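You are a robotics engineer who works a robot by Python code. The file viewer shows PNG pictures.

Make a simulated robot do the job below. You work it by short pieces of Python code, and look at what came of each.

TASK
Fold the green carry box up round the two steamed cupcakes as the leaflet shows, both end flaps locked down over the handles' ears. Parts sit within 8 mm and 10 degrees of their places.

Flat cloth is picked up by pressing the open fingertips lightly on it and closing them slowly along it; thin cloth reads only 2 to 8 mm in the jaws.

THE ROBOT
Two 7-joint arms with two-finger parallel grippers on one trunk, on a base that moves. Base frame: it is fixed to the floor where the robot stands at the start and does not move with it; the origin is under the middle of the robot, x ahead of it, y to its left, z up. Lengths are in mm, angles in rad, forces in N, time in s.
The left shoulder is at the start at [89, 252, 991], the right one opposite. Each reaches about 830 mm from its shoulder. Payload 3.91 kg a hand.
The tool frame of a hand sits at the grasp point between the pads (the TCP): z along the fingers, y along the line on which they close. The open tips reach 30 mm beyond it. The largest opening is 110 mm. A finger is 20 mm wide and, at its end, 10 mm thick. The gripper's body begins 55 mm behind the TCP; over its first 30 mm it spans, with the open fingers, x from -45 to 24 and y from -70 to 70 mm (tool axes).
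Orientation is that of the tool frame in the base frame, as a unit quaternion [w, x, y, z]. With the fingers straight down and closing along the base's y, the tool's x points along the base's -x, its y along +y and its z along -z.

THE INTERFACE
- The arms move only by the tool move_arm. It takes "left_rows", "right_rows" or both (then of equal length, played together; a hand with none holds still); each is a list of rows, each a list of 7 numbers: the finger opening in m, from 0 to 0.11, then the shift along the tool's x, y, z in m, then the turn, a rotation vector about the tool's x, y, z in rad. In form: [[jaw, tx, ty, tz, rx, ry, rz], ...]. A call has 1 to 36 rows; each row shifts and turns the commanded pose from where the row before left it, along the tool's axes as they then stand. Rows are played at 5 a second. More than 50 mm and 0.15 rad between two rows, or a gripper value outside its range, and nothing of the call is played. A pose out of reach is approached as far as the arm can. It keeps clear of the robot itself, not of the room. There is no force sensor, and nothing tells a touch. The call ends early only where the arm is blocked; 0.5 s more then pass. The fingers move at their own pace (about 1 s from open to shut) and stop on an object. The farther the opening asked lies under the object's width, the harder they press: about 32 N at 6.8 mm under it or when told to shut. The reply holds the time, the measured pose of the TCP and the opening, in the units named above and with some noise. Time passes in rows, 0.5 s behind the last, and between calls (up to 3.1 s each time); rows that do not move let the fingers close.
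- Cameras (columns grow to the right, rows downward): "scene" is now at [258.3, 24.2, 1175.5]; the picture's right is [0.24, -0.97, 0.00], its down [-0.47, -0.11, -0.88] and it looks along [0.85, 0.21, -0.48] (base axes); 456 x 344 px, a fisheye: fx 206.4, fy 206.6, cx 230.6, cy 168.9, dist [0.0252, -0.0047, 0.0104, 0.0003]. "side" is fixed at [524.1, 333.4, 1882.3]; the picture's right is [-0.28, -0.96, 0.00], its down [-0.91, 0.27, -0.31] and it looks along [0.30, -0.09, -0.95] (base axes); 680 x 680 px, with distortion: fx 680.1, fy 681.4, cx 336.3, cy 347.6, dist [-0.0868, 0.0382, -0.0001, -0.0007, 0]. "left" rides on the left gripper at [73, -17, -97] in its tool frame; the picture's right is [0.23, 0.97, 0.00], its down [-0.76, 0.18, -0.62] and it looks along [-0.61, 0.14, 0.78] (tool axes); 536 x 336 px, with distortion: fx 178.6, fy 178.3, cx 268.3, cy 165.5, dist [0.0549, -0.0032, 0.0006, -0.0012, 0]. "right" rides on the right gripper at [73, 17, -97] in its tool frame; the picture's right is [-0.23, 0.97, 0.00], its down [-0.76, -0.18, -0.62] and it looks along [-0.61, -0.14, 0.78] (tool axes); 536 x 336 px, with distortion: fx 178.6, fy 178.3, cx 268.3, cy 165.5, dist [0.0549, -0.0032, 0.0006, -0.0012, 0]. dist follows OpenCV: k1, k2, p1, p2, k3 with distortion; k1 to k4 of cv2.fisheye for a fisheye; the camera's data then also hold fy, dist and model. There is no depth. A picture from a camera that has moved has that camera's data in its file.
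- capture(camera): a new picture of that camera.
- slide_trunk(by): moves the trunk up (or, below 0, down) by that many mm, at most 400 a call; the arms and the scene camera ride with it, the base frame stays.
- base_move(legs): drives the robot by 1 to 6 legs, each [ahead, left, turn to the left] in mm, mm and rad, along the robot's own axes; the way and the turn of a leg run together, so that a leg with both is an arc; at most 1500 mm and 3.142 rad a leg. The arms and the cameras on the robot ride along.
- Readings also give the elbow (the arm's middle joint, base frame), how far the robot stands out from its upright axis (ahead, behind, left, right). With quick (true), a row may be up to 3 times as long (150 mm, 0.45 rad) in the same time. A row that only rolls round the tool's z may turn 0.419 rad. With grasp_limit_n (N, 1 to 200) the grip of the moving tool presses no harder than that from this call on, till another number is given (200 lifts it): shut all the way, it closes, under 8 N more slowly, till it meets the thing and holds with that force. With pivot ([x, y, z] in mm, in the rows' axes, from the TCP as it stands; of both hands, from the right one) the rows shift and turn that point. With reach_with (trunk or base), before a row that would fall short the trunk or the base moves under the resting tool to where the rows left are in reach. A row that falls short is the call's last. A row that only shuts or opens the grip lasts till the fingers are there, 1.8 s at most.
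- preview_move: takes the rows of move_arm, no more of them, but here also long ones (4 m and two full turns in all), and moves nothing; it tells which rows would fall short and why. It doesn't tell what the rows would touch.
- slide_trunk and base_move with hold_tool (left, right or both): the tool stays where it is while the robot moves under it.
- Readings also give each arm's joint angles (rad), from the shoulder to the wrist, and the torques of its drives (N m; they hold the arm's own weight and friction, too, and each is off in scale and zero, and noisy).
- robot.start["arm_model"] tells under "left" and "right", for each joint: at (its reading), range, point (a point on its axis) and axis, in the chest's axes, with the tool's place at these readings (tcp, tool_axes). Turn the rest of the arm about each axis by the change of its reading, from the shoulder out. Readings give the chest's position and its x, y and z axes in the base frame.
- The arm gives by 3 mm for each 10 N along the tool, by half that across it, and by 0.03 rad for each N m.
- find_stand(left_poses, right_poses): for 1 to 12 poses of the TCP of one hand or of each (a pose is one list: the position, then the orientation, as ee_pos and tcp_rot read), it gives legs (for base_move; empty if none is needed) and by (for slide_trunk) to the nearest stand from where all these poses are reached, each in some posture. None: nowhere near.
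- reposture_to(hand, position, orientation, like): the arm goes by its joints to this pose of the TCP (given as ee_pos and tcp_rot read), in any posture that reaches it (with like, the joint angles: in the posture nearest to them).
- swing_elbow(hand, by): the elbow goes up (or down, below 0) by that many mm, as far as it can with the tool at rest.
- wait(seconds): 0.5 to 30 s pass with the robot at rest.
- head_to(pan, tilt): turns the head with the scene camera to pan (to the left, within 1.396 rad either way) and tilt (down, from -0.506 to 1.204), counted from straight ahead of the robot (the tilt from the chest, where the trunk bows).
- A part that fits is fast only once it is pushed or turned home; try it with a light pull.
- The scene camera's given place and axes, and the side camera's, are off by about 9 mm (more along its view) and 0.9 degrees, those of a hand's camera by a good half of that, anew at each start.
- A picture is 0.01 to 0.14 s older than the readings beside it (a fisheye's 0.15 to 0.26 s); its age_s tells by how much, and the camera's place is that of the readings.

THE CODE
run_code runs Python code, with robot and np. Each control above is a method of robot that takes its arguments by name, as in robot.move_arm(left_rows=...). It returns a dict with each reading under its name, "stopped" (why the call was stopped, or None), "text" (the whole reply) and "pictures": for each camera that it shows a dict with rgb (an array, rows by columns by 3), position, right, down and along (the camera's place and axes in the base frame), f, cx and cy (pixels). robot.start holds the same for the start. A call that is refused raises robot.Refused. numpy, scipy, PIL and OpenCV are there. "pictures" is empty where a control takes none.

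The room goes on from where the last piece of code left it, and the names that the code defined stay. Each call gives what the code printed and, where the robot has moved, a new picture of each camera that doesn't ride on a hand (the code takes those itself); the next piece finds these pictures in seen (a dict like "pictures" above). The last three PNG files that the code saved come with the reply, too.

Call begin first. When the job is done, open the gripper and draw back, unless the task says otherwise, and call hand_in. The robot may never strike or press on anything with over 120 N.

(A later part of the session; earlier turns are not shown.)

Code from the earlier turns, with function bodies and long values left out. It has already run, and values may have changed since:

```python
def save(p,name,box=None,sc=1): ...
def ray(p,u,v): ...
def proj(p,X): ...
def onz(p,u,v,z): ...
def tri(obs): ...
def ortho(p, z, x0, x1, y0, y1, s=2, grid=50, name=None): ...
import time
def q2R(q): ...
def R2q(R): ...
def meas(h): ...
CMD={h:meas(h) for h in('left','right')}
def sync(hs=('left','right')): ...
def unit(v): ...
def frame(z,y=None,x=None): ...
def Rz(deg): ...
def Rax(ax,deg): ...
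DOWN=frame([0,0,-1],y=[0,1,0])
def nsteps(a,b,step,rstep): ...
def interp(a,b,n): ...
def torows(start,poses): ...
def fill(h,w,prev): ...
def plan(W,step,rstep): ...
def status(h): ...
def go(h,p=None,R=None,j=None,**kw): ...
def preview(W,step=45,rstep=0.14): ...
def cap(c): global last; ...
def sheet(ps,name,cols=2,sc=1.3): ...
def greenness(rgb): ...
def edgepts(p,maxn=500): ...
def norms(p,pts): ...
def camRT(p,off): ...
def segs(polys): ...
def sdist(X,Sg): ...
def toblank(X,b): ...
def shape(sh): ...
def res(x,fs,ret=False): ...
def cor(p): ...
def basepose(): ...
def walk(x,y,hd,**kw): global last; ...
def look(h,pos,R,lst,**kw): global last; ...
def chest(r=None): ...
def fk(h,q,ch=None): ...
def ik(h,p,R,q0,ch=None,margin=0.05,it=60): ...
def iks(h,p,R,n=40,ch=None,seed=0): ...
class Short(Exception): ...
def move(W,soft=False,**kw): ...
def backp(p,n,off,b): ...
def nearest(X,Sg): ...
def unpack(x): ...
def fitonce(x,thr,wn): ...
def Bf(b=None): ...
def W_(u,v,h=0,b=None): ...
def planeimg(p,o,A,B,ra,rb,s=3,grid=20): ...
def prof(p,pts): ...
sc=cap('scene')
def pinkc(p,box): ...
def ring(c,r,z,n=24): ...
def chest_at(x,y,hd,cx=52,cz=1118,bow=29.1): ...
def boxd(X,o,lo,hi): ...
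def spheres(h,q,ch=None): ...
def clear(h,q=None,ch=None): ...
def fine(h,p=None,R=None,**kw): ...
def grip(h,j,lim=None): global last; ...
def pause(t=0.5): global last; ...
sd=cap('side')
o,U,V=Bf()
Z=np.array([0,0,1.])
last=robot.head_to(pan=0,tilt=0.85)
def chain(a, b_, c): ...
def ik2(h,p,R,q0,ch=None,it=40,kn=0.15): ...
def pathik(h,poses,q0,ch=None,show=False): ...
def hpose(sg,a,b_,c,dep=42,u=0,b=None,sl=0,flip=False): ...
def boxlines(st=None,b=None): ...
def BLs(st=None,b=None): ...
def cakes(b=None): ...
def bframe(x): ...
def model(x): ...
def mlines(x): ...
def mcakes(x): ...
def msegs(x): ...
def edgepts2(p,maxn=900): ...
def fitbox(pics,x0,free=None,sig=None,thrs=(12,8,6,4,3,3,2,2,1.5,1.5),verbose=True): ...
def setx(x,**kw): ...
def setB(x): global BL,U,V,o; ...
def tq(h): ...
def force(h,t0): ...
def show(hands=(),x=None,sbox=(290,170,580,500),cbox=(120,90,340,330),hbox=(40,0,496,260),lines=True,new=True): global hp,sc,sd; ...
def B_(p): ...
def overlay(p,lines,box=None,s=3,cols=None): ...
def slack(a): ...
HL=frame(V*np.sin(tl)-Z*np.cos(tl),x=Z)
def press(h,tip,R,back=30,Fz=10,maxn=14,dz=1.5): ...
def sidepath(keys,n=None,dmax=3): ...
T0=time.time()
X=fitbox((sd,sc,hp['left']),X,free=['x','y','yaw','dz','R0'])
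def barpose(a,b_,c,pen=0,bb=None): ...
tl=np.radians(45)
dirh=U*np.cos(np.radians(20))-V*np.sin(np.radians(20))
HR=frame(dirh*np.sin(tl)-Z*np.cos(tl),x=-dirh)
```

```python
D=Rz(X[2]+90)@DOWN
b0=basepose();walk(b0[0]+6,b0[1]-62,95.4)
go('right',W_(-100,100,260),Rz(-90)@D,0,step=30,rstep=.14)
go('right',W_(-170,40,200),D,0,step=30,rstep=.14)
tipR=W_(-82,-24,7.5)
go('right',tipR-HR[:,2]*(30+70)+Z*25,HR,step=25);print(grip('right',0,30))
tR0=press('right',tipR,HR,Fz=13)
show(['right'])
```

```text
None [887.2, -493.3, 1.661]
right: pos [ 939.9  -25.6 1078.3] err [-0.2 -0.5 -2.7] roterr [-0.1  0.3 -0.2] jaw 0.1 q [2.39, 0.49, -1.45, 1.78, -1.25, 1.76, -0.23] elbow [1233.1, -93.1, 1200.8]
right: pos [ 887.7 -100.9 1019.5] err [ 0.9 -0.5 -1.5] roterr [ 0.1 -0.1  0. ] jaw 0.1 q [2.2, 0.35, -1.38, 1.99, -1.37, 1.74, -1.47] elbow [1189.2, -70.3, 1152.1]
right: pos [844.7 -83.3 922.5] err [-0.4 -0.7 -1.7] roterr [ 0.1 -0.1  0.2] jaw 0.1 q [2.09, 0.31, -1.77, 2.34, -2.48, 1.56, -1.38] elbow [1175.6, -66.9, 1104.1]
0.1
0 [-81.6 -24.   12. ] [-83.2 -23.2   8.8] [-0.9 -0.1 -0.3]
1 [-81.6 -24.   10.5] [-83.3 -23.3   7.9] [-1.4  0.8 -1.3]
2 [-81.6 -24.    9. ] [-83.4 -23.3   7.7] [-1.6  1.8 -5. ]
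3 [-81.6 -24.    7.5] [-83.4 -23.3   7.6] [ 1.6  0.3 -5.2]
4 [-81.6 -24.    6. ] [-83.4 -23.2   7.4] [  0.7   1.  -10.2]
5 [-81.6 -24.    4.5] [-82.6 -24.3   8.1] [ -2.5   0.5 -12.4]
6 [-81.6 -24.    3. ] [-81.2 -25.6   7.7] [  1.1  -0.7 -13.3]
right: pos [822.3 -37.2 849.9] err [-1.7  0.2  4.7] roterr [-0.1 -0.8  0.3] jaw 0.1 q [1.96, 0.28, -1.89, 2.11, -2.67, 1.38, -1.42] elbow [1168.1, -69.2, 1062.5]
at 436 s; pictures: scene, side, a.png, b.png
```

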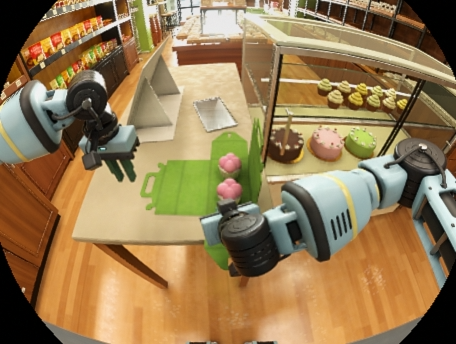

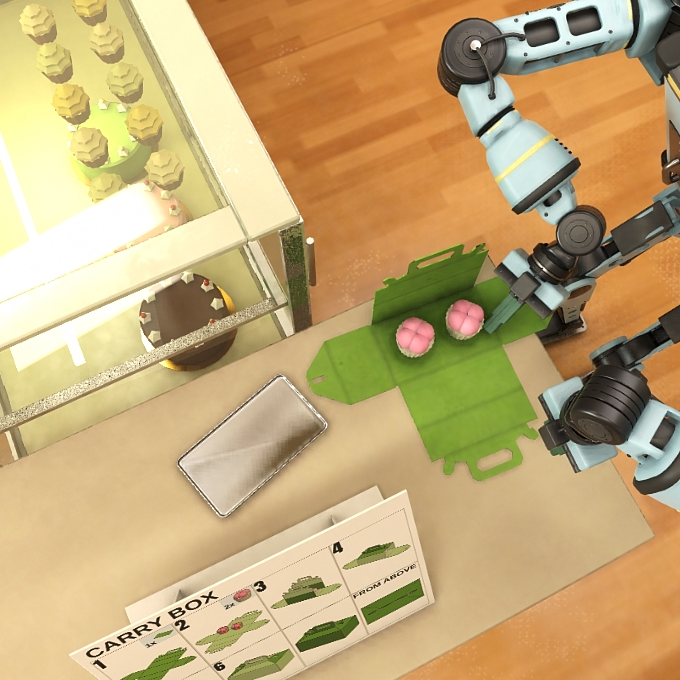

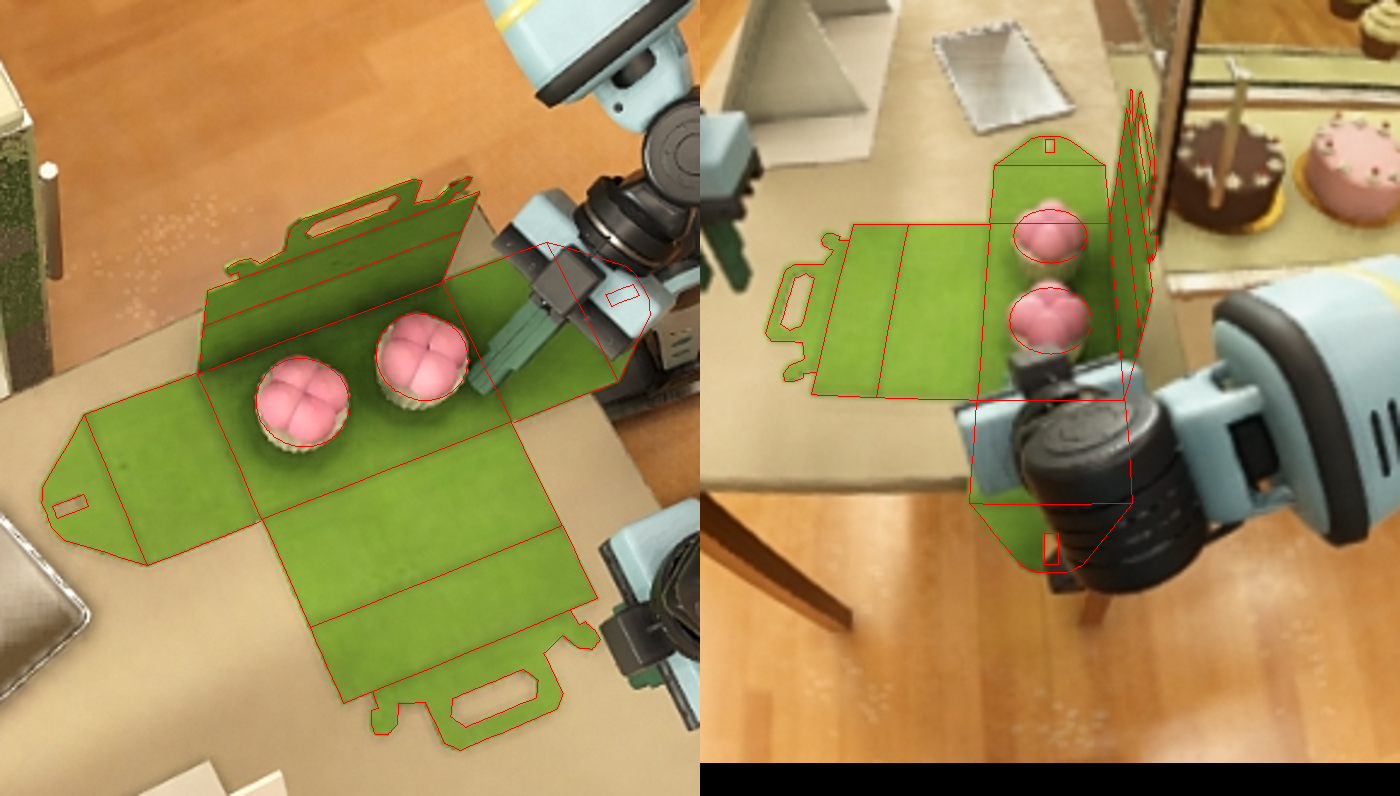

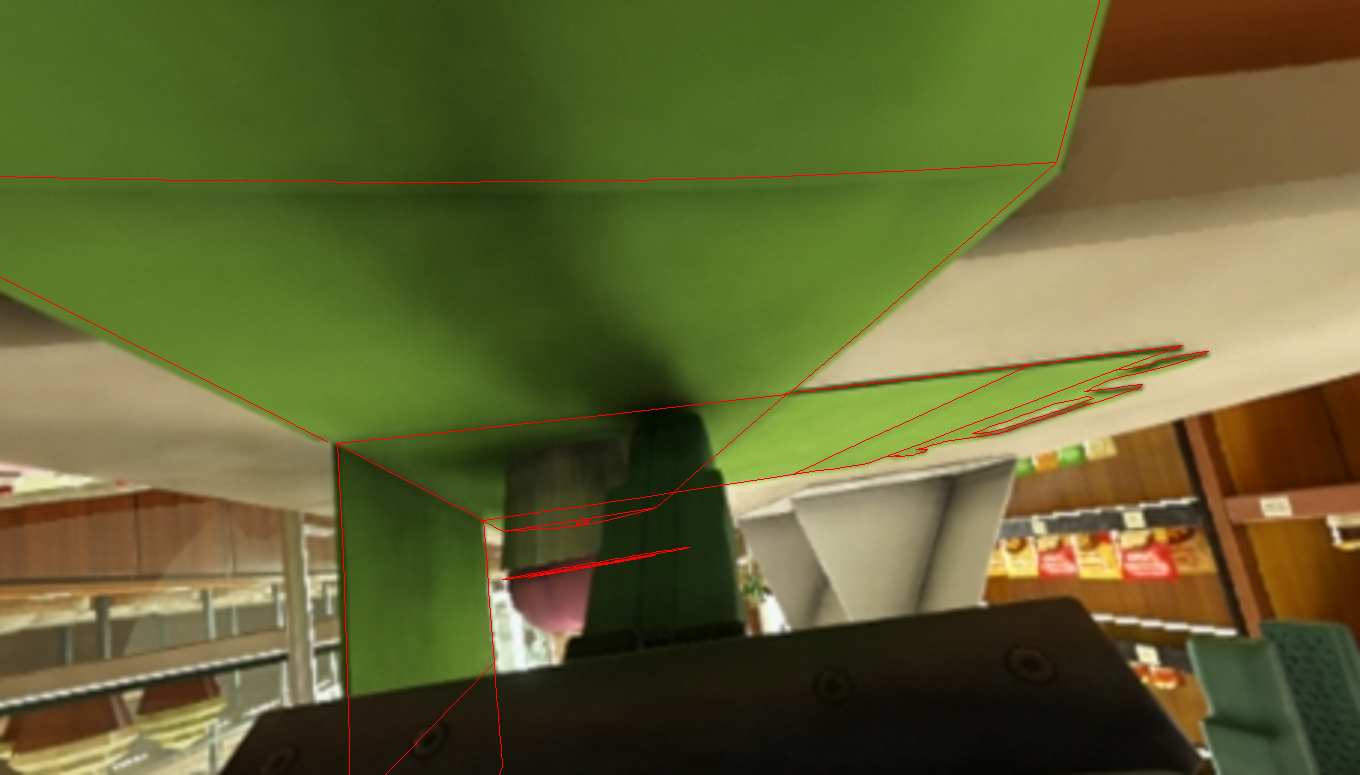

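```python
pb,Rb=barpose(0,0,0)
go('left',pb+Z*40,Rb,22,step=25)
go('left',pb+Z*8,Rb,step=8)
print(B_(meas('left')[0]))
show(['left'],hbox=(190,70,350,190))
Xl=fitbox((hp['left'],),X,free=['x','y','yaw'])
```

```text
left: pos [589.9  42.4 889.1] err [-0.8 -0.5 -0.2] roterr [ 0.1  0.1 -0.1] jaw 21.7 q [2.08, 0.75, -1.66, 1.59, -1.57, 1.48, -2.29] elbow [405.2, -198.5, 1106.8]
left: pos [589.8  43.7 857.4] err [-0.9  0.8  0.1] roterr [ 0.1 -0.1 -0.1] jaw 21.7 q [2.02, 0.74, -1.68, 1.57, -1.61, 1.43, -2.3] elbow [405.3, -198.4, 1093.6]
[   0.9 -242.4   36.4]
x=831.7(0.1) y=67.4(0.3) yaw=5.4(0.1) | inl ['772/900'] med 0.31
at 439 s; pictures: scene, side, a.png, b.png
```

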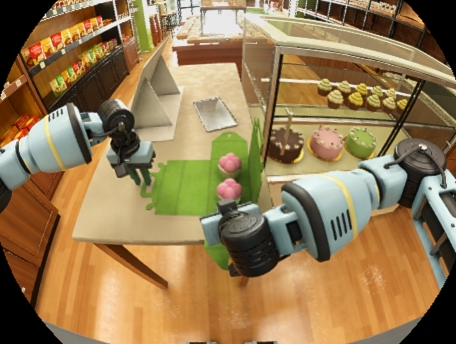

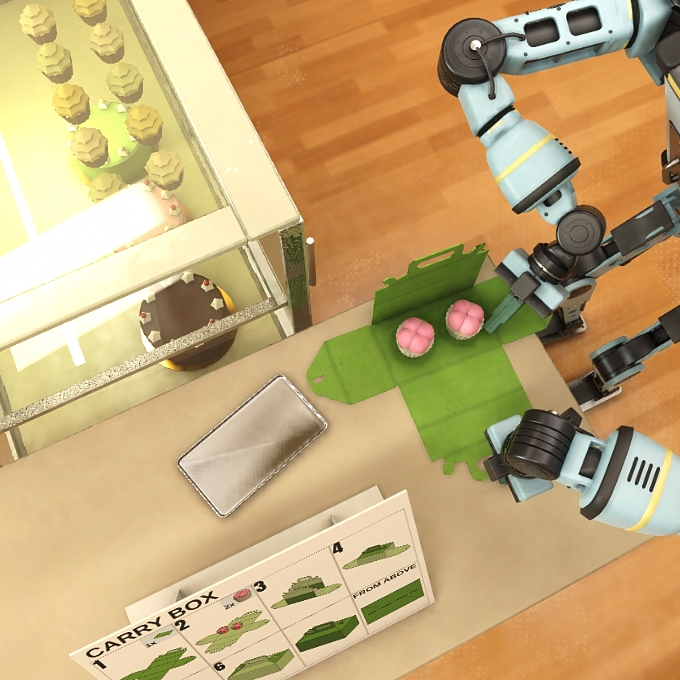

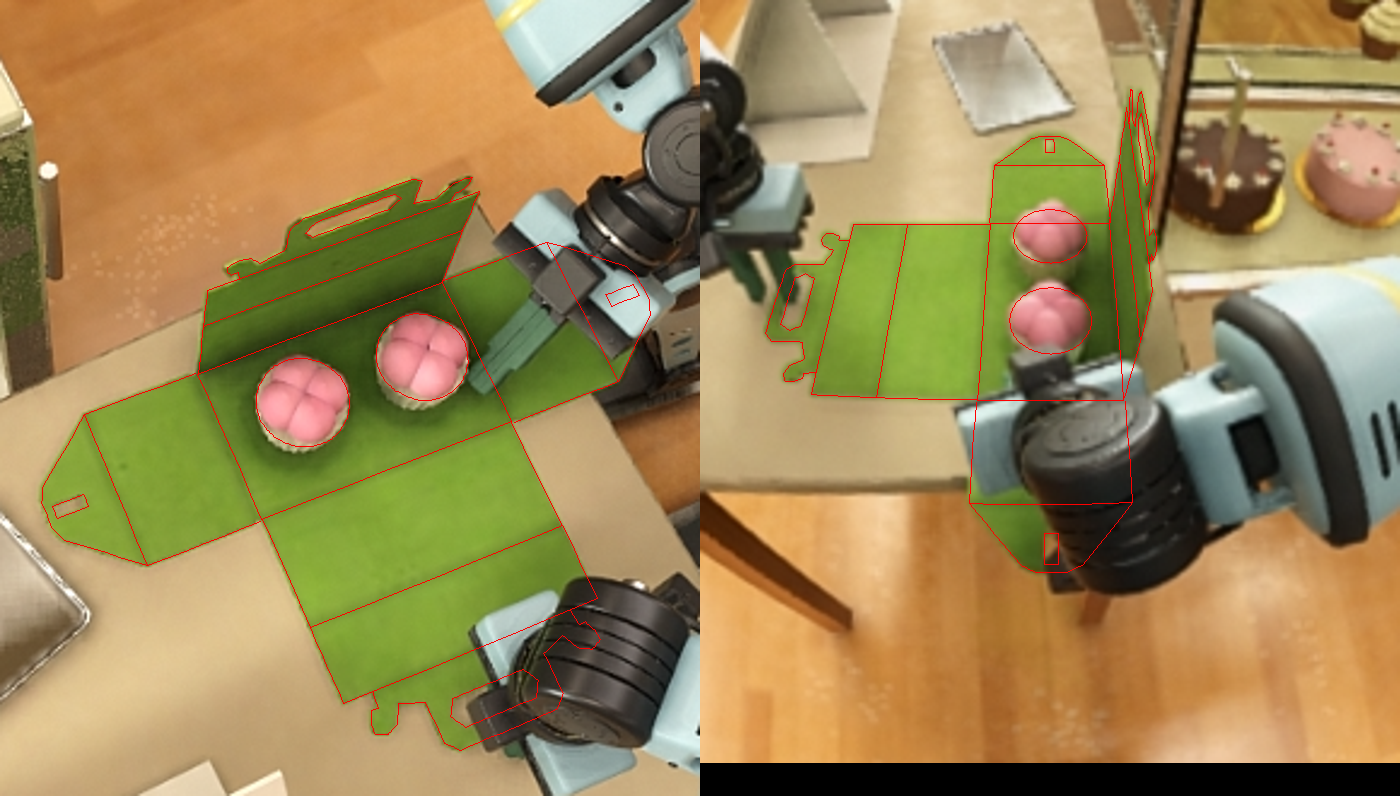

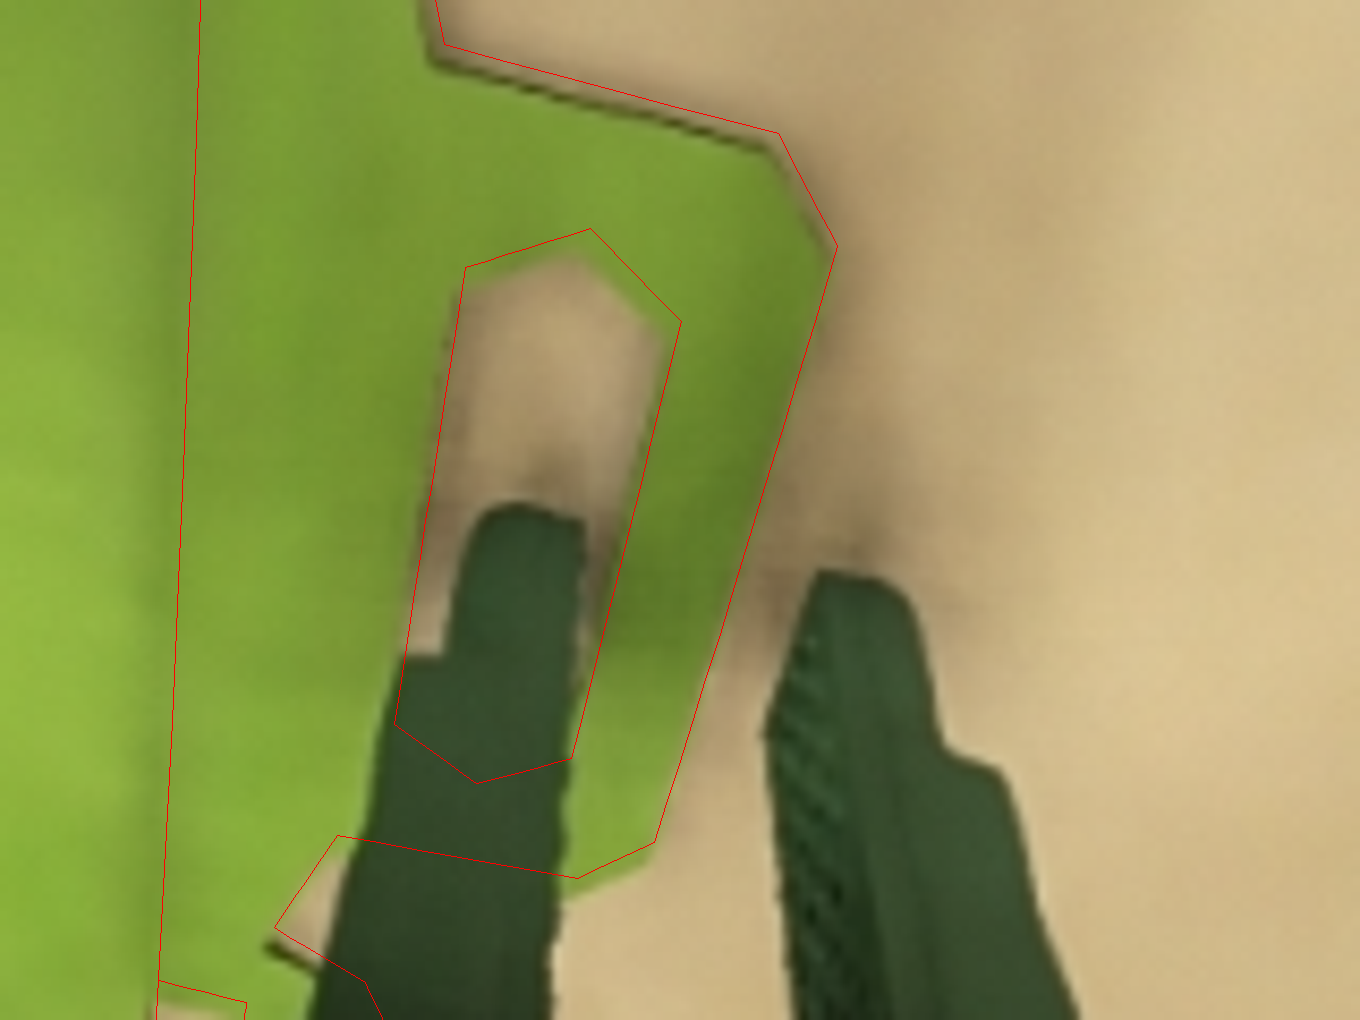

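```python
t=pb+Z*5+V*.8;go('left',t,Rb,verbose=False);tL0=tq('left')
for k in range(10):
    t=t-Z*1;go('left',t,Rb,verbose=False)
    F=force('left',tL0);print(k,B_(t-30*Z),B_(meas('left')[0]-30*Z),F)
    if F[2]<-3: break
print(grip('left',0,14));pause(.5);print(status('left'),force('left',tL0))
show(['left'],hbox=(190,70,350,190))
```

```text
0 [  -0.  -240.8    2.3] [   2.  -242.4    1.5] [-0.7 -0.5  0.1]
1 [  -0.  -240.8    1.3] [   1.2 -241.9    0.8] [ 0.1  0.1 -0.5]
2 [  -0.  -240.8    0.3] [   1.9 -241.9    0.7] [ 0.1 -0.4  0.3]
3 [  -0.  -240.8   -0.7] [   0.3 -241.6   -0.9] [ 0.1  0.1 -0.1]
4 [  -0.  -240.8   -1.7] [   0.3 -241.5   -0.9] [-0.  -1.3 -3.6]
11.6
left: pos [591.1  43.3 850.1] err [-0.4  0.3  0.8] roterr [ 0.1 -0.1 -0.1] jaw 11.5 q [2.01, 0.73, -1.68, 1.57, -1.62, 1.42, -2.3] elbow [404.7, -200.6, 1084.0] [ 0.7 -1.5 -2.9]
at 444 s; pictures: scene, side, a.png, b.png
```

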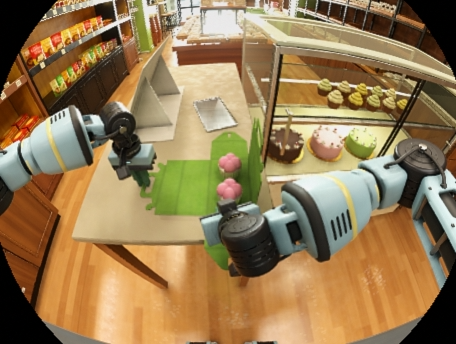

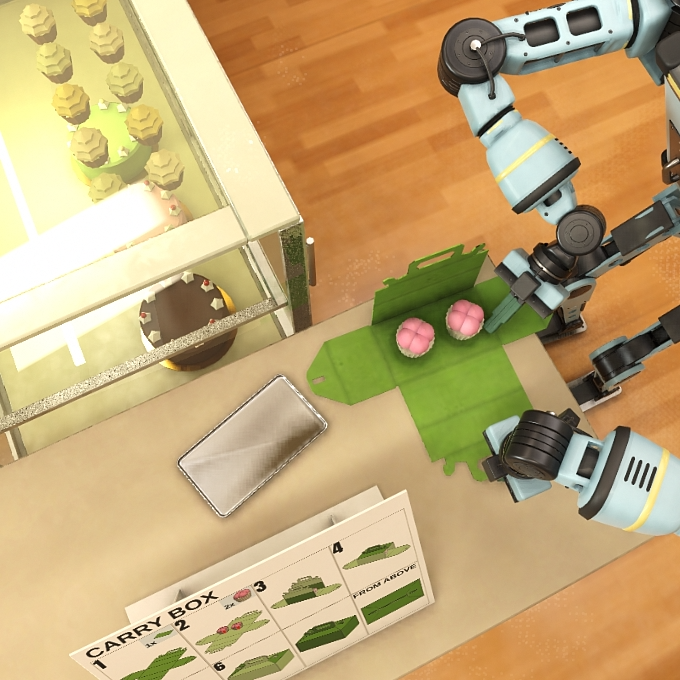

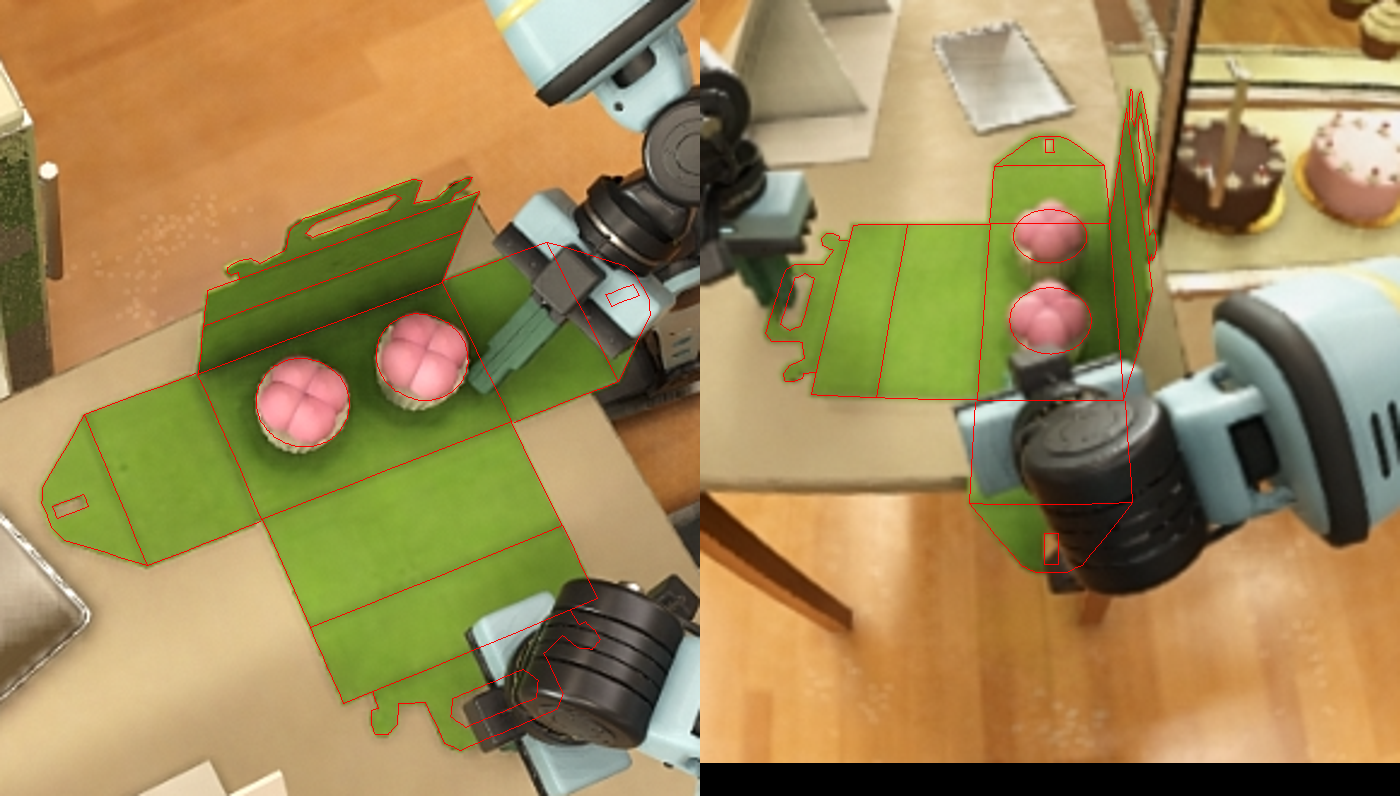

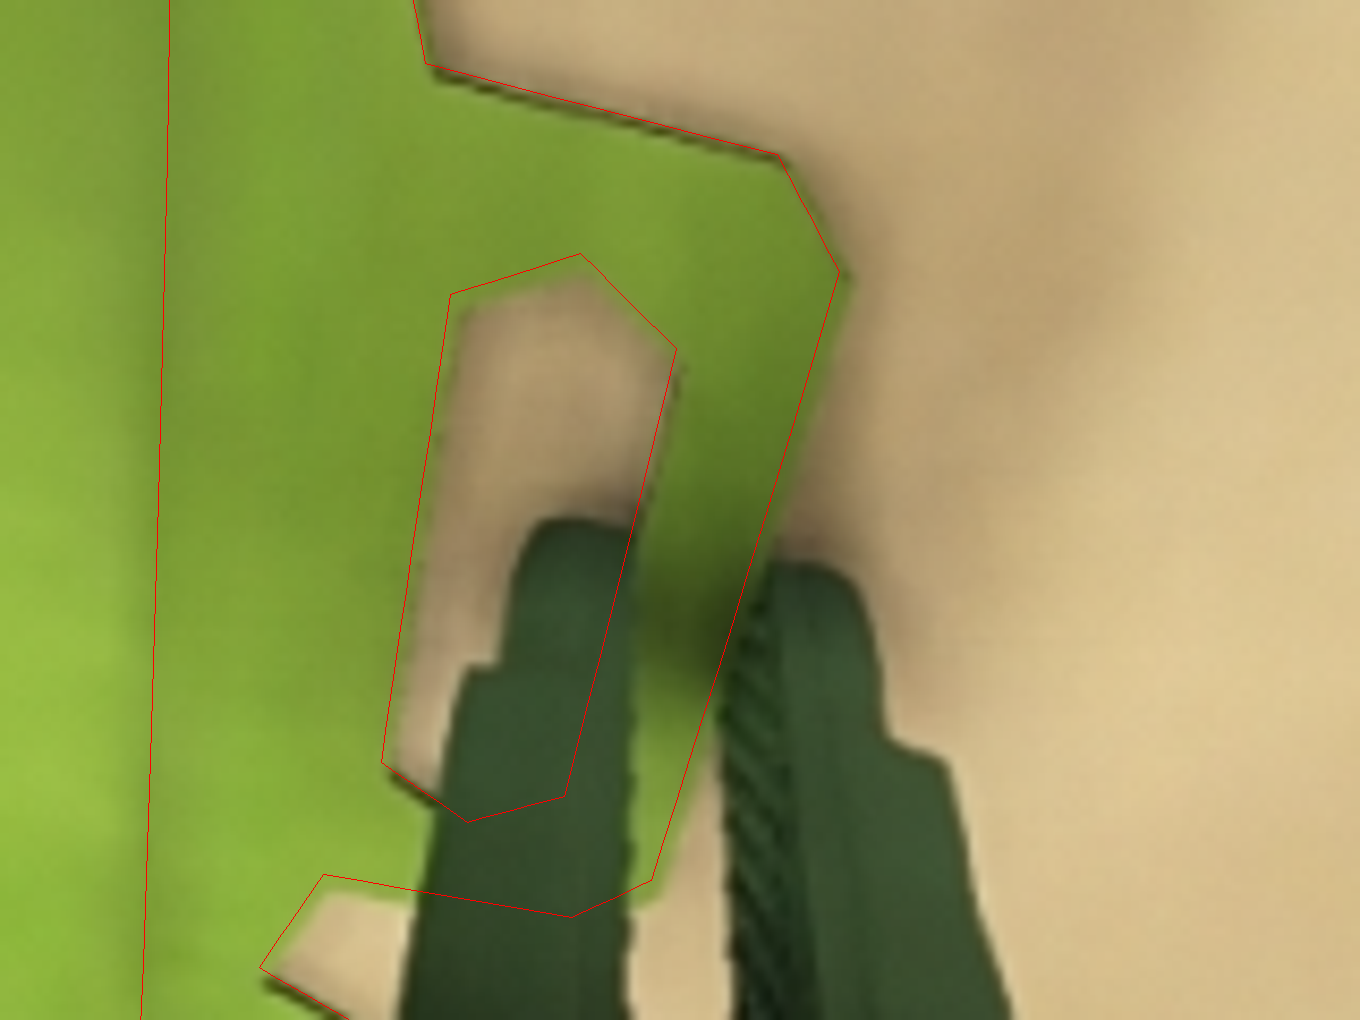

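```python
ks=sidepath([(0,0,0),(8,8,1),(18,12,0),(50,13,-4)],dmax=2.5)
wp=[barpose(*k,pen=-0.8) for k in ks]
r=preview({'left':wp})
if r.get('every row is in reach') is not None or 'every row' in r['text']:
    move({'left':wp},step=16,rstep=.1)
    print(last['left_opening'],force('right',tR0))
    show(['left','right'],lines=False)
    Xt=fitbox((sd,sc,hp['right']),setx(X,L0=50,L1=13,L2=-4),free=['x','y','yaw','dz','rollU','pitchV','L0','L1','L2'],sig={'dz':2})
    show(['left','right'],x=Xt,new=False)
```

```text
every row is in reach
left: pos [697.2  54.3 989.2] err [-1.5  1.4  0.2] roterr [-0.4  0.1 -0.2] jaw 11.5 q [2.42, -0.08, -2.24, 1.18, -1.48, 2.01, -2.14] elbow [654.3, -125.5, 1202.3]
11.5 [  1.7  -1.2 -12.5]
x=830.1(0.1) y=65.5(0.1) yaw=5.6(0.0) dz=1.2(0.2) rollU=0.1(0.1) pitchV=-0.6(0.1) L0=48.0(0.2) L1=13.6(0.7) L2=1.4(1.0) | inl ['478/900', '480/539', '664/789'] med 0.29
at 448 s; pictures: scene, side, a.png, b.png, c.png
```

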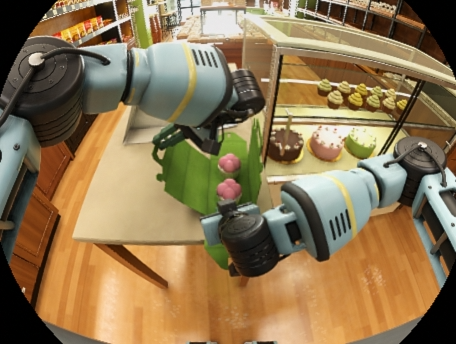

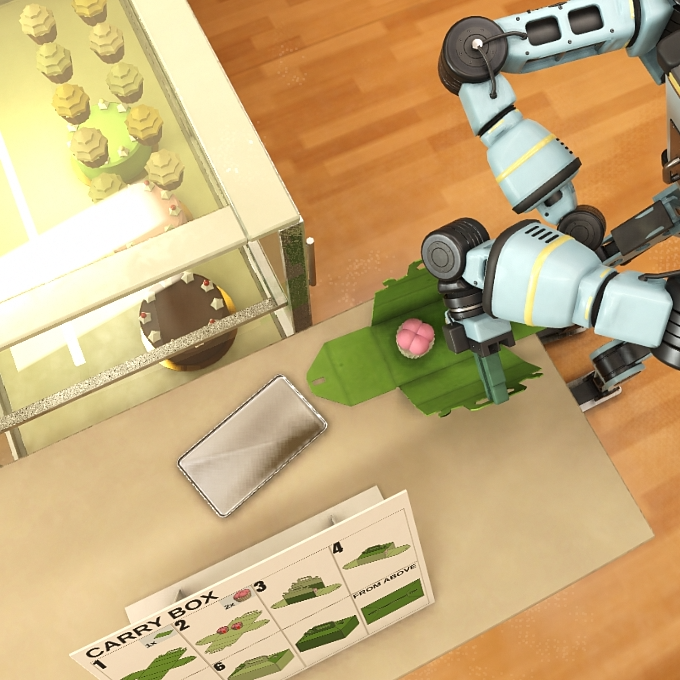

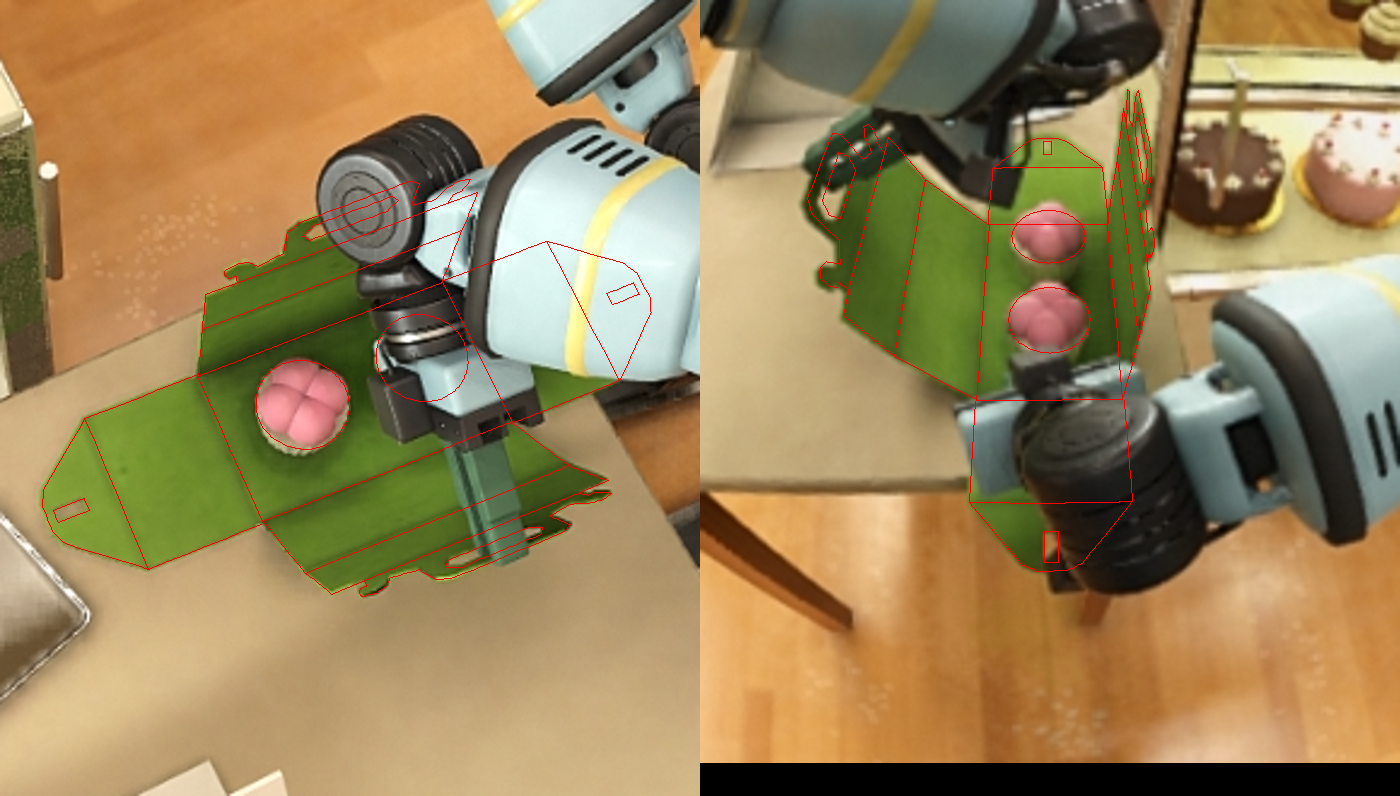

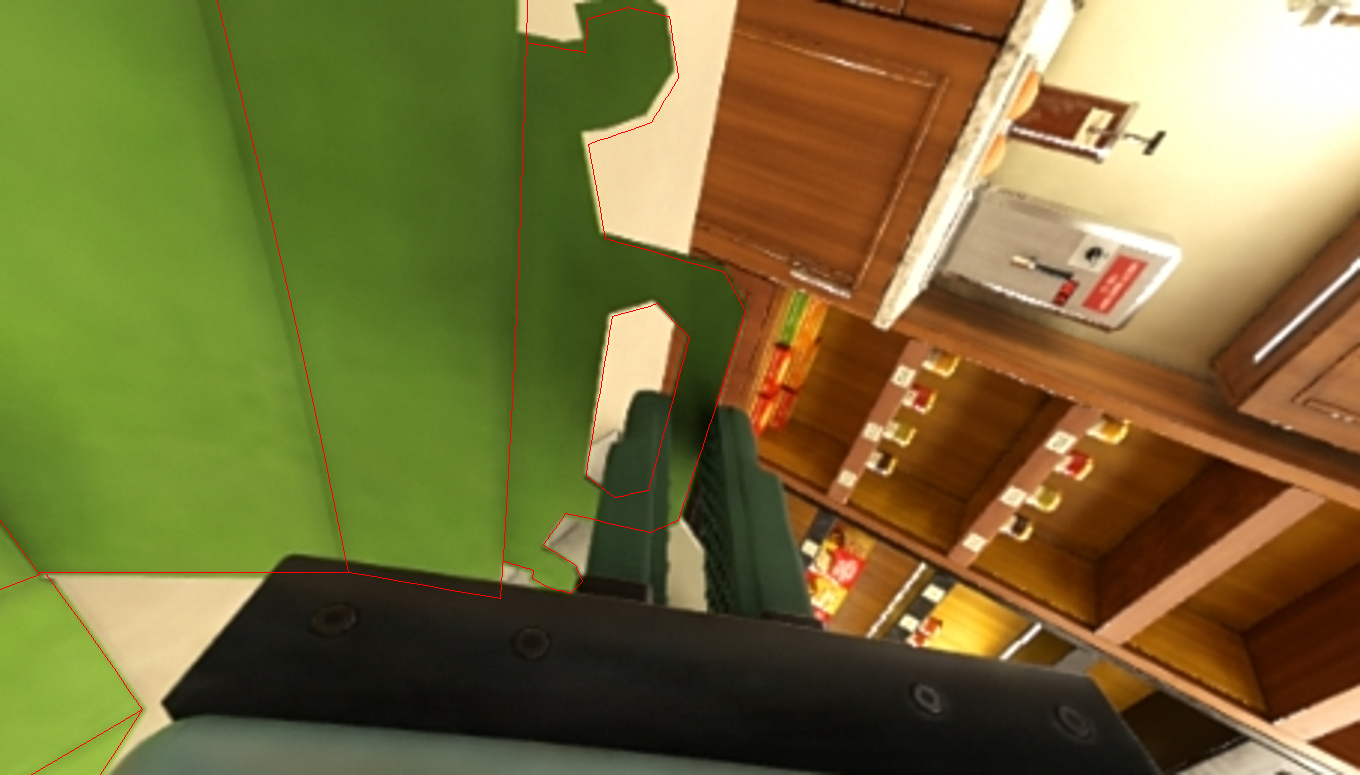

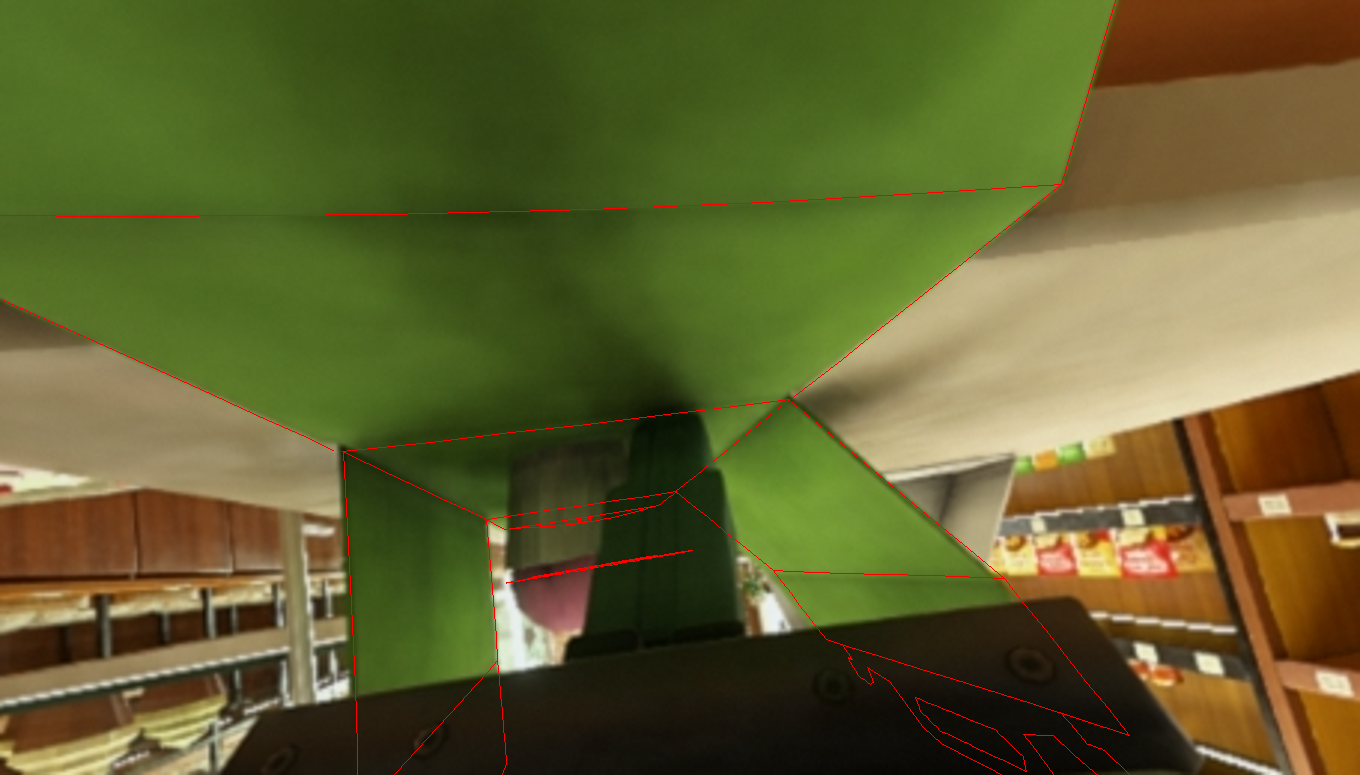

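```python
pause(12)
move({'left':[barpose(*k,pen=-0.8) for k in sidepath([(50,13,-4),(29,4,0)])]},step=16,rstep=.1)
print(grip('left',20));pause(.7)
go('left',CMD['left'][0]-CMD['left'][1][:,2]*45,step=15)
show(['left','right'],lines=False)
for l0 in (24,28,32): Xt=fitbox((sd,sc,hp['left'],hp['right']),setx(X,L0=l0,L1=3,L2=0),free=['x','y','yaw','dz','L0','L1','L2'],sig={'dz':2})
```

```text
left: pos [635.   48.1 941.9] err [1.2 1.2 0.5] roterr [ 0.   0.3 -0.2] jaw 11.4 q [2.44, 0.3, -2.14, 1.47, -1.45, 1.67, -2.1] elbow [529.3, -144.9, 1210.3]
20.6
left: pos [656.5  50.8 979.2] err [-1.7  1.6  0.1] roterr [ 0.3  0.2 -0.1] jaw 20.6 q [2.48, 0.25, -2.09, 1.43, -1.41, 1.74, -2.12] elbow [545.2, -141.8, 1222.7]
x=830.8(0.1) y=65.0(0.1) yaw=5.5(0.0) dz=2.5(0.1) L0=27.9(0.2) L1=5.6(0.6) L2=-4.4(0.9) | inl ['541/900', '635/696', '652/900', '828/900'] med 0.52
x=830.6(0.1) y=65.1(0.1) yaw=5.6(0.0) dz=2.6(0.1) L0=27.6(0.2) L1=6.6(0.6) L2=-4.2(0.8) | inl ['544/900', '636/696', '634/900', '848/900'] med 0.49
x=830.7(0.1) y=65.1(0.1) yaw=5.6(0.0) dz=2.6(0.1) L0=26.7(0.2) L1=11.8(0.6) L2=-14.2(0.8) | inl ['522/900', '637/696', '737/900', '786/900'] med 0.53
at 464 s; pictures: scene, side, a.png, b.png, c.png
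```

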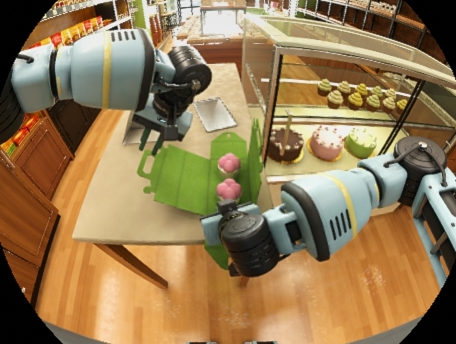

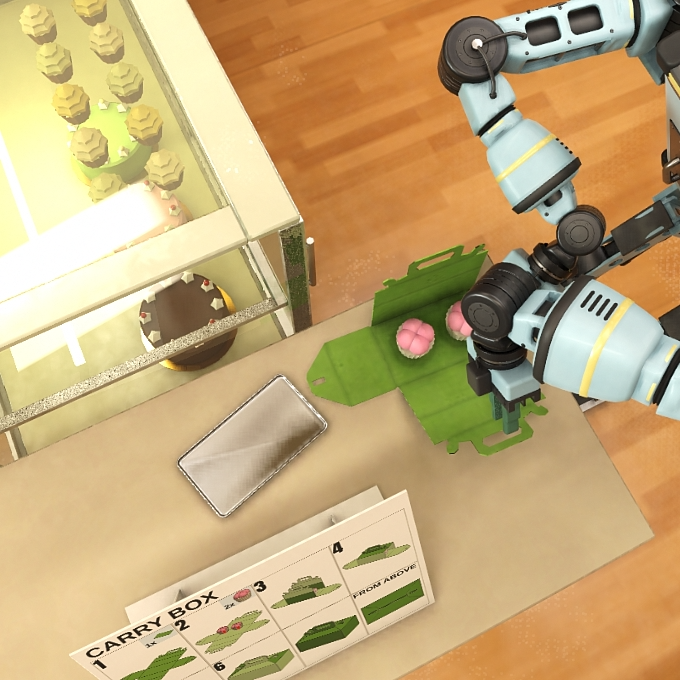

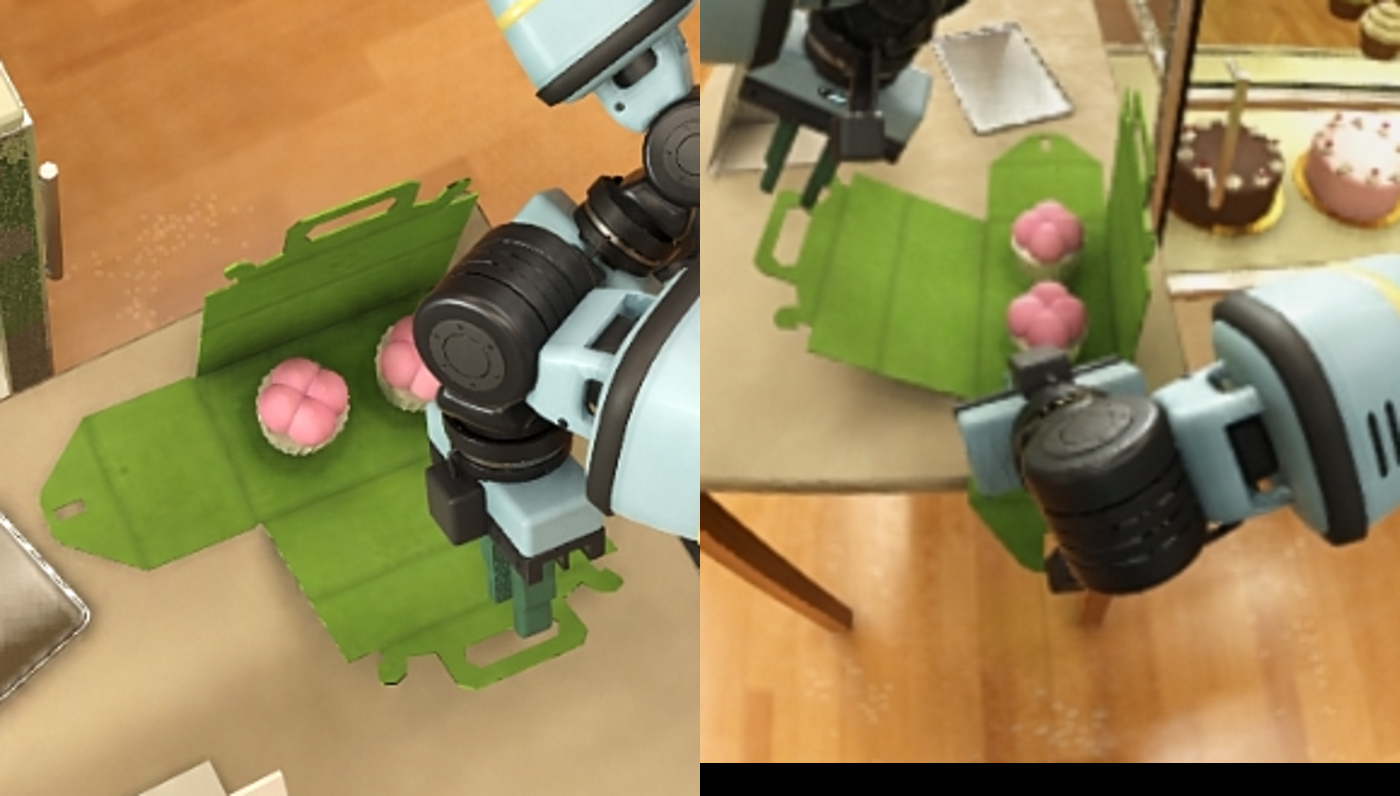

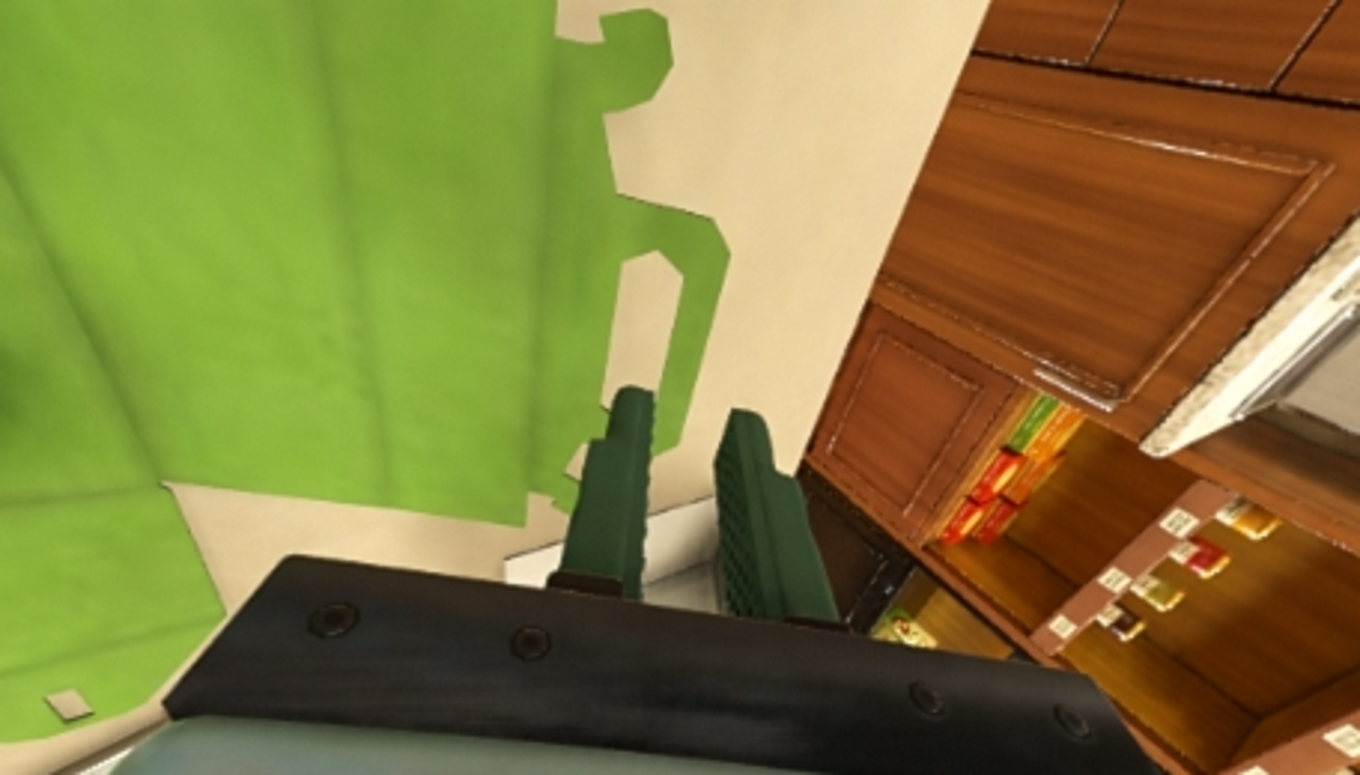

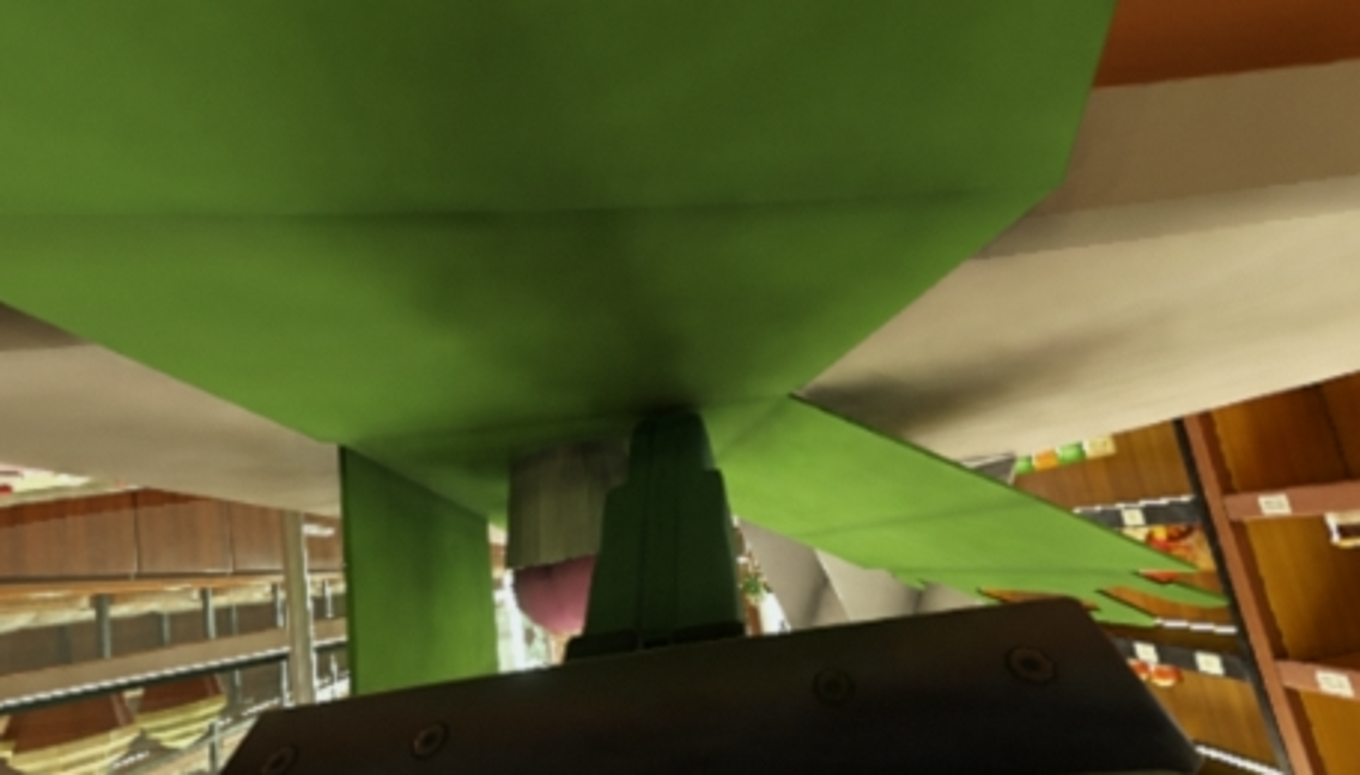

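```python
X=fitbox((sd,sc,hp['left']),setx(X,L0=29,L1=3,L2=0,dz=.8),free=['x','y','yaw','L0','L1','L2']);setB(X);D=Rz(X[2]+90)@DOWN
go('left',W_(-20,-270,215),D,40,step=30,rstep=.14)
go('left',W_(-20,-280,215),Rz(90)@D,step=30,rstep=.14)
go('left',W_(-20,-290,215),Rz(180)@D,step=30,rstep=.14)
k0=tuple(X[9:12])
wp=[hpose(-1,*k0,dep=112,flip=True)]
preview({'left':wp+[hpose(-1,*k0,dep=44,flip=True)]+[hpose(-1,a,8,-4,dep=44,flip=True) for a in (50,70,90,110)]})
move({'left':wp},step=25);print(clear('left'))
show(['left'])
```

```text
x=830.8(0.1) y=66.4(0.2) yaw=5.8(0.0) L0=28.8(0.4) L1=3.3(1.1) L2=-2.0(1.3) | inl ['562/900', '617/696', '752/900'] med 0.40
left: pos [ 564.9   20.8 1036.1] err [0.7 1.6 0.1] roterr [ 0.2 -0.3 -0. ] jaw 40.5 q [2.58, 0.79, -1.93, 1.62, -1.23, 1.56, -2.37] elbow [394.8, -238.5, 1215.3]
left: pos [ 554.6   19.8 1036.1] err [0.3 1.7 0.1] roterr [ 0.1  0.  -0.3] jaw 40.5 q [2.64, 0.79, -2.03, 1.62, -1.19, 1.52, -0.83] elbow [393.8, -243.2, 1230.8]
left: pos [ 543.9   17.3 1036.9] err [-0.4  0.2  0.9] roterr [-0.2 -0.3 -0.3] jaw 40.5 q [2.65, 0.81, -2.04, 1.61, -1.19, 1.52, 0.72] elbow [389.6, -248.7, 1230.6]
every row is in reach
left: pos [559.7  40.1 944.6] err [-2.6  1.   0.3] roterr [0.  0.1 0.1] jaw 40.5 q [2.03, 1.03, -1.7, 1.4, -0.5, 1.16, 0.04] elbow [344.6, -271.4, 1094.2]
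{'case': 385, 'leaf': 108, 'table': 59}
at 474 s; pictures: scene, side, a.png, b.png
```

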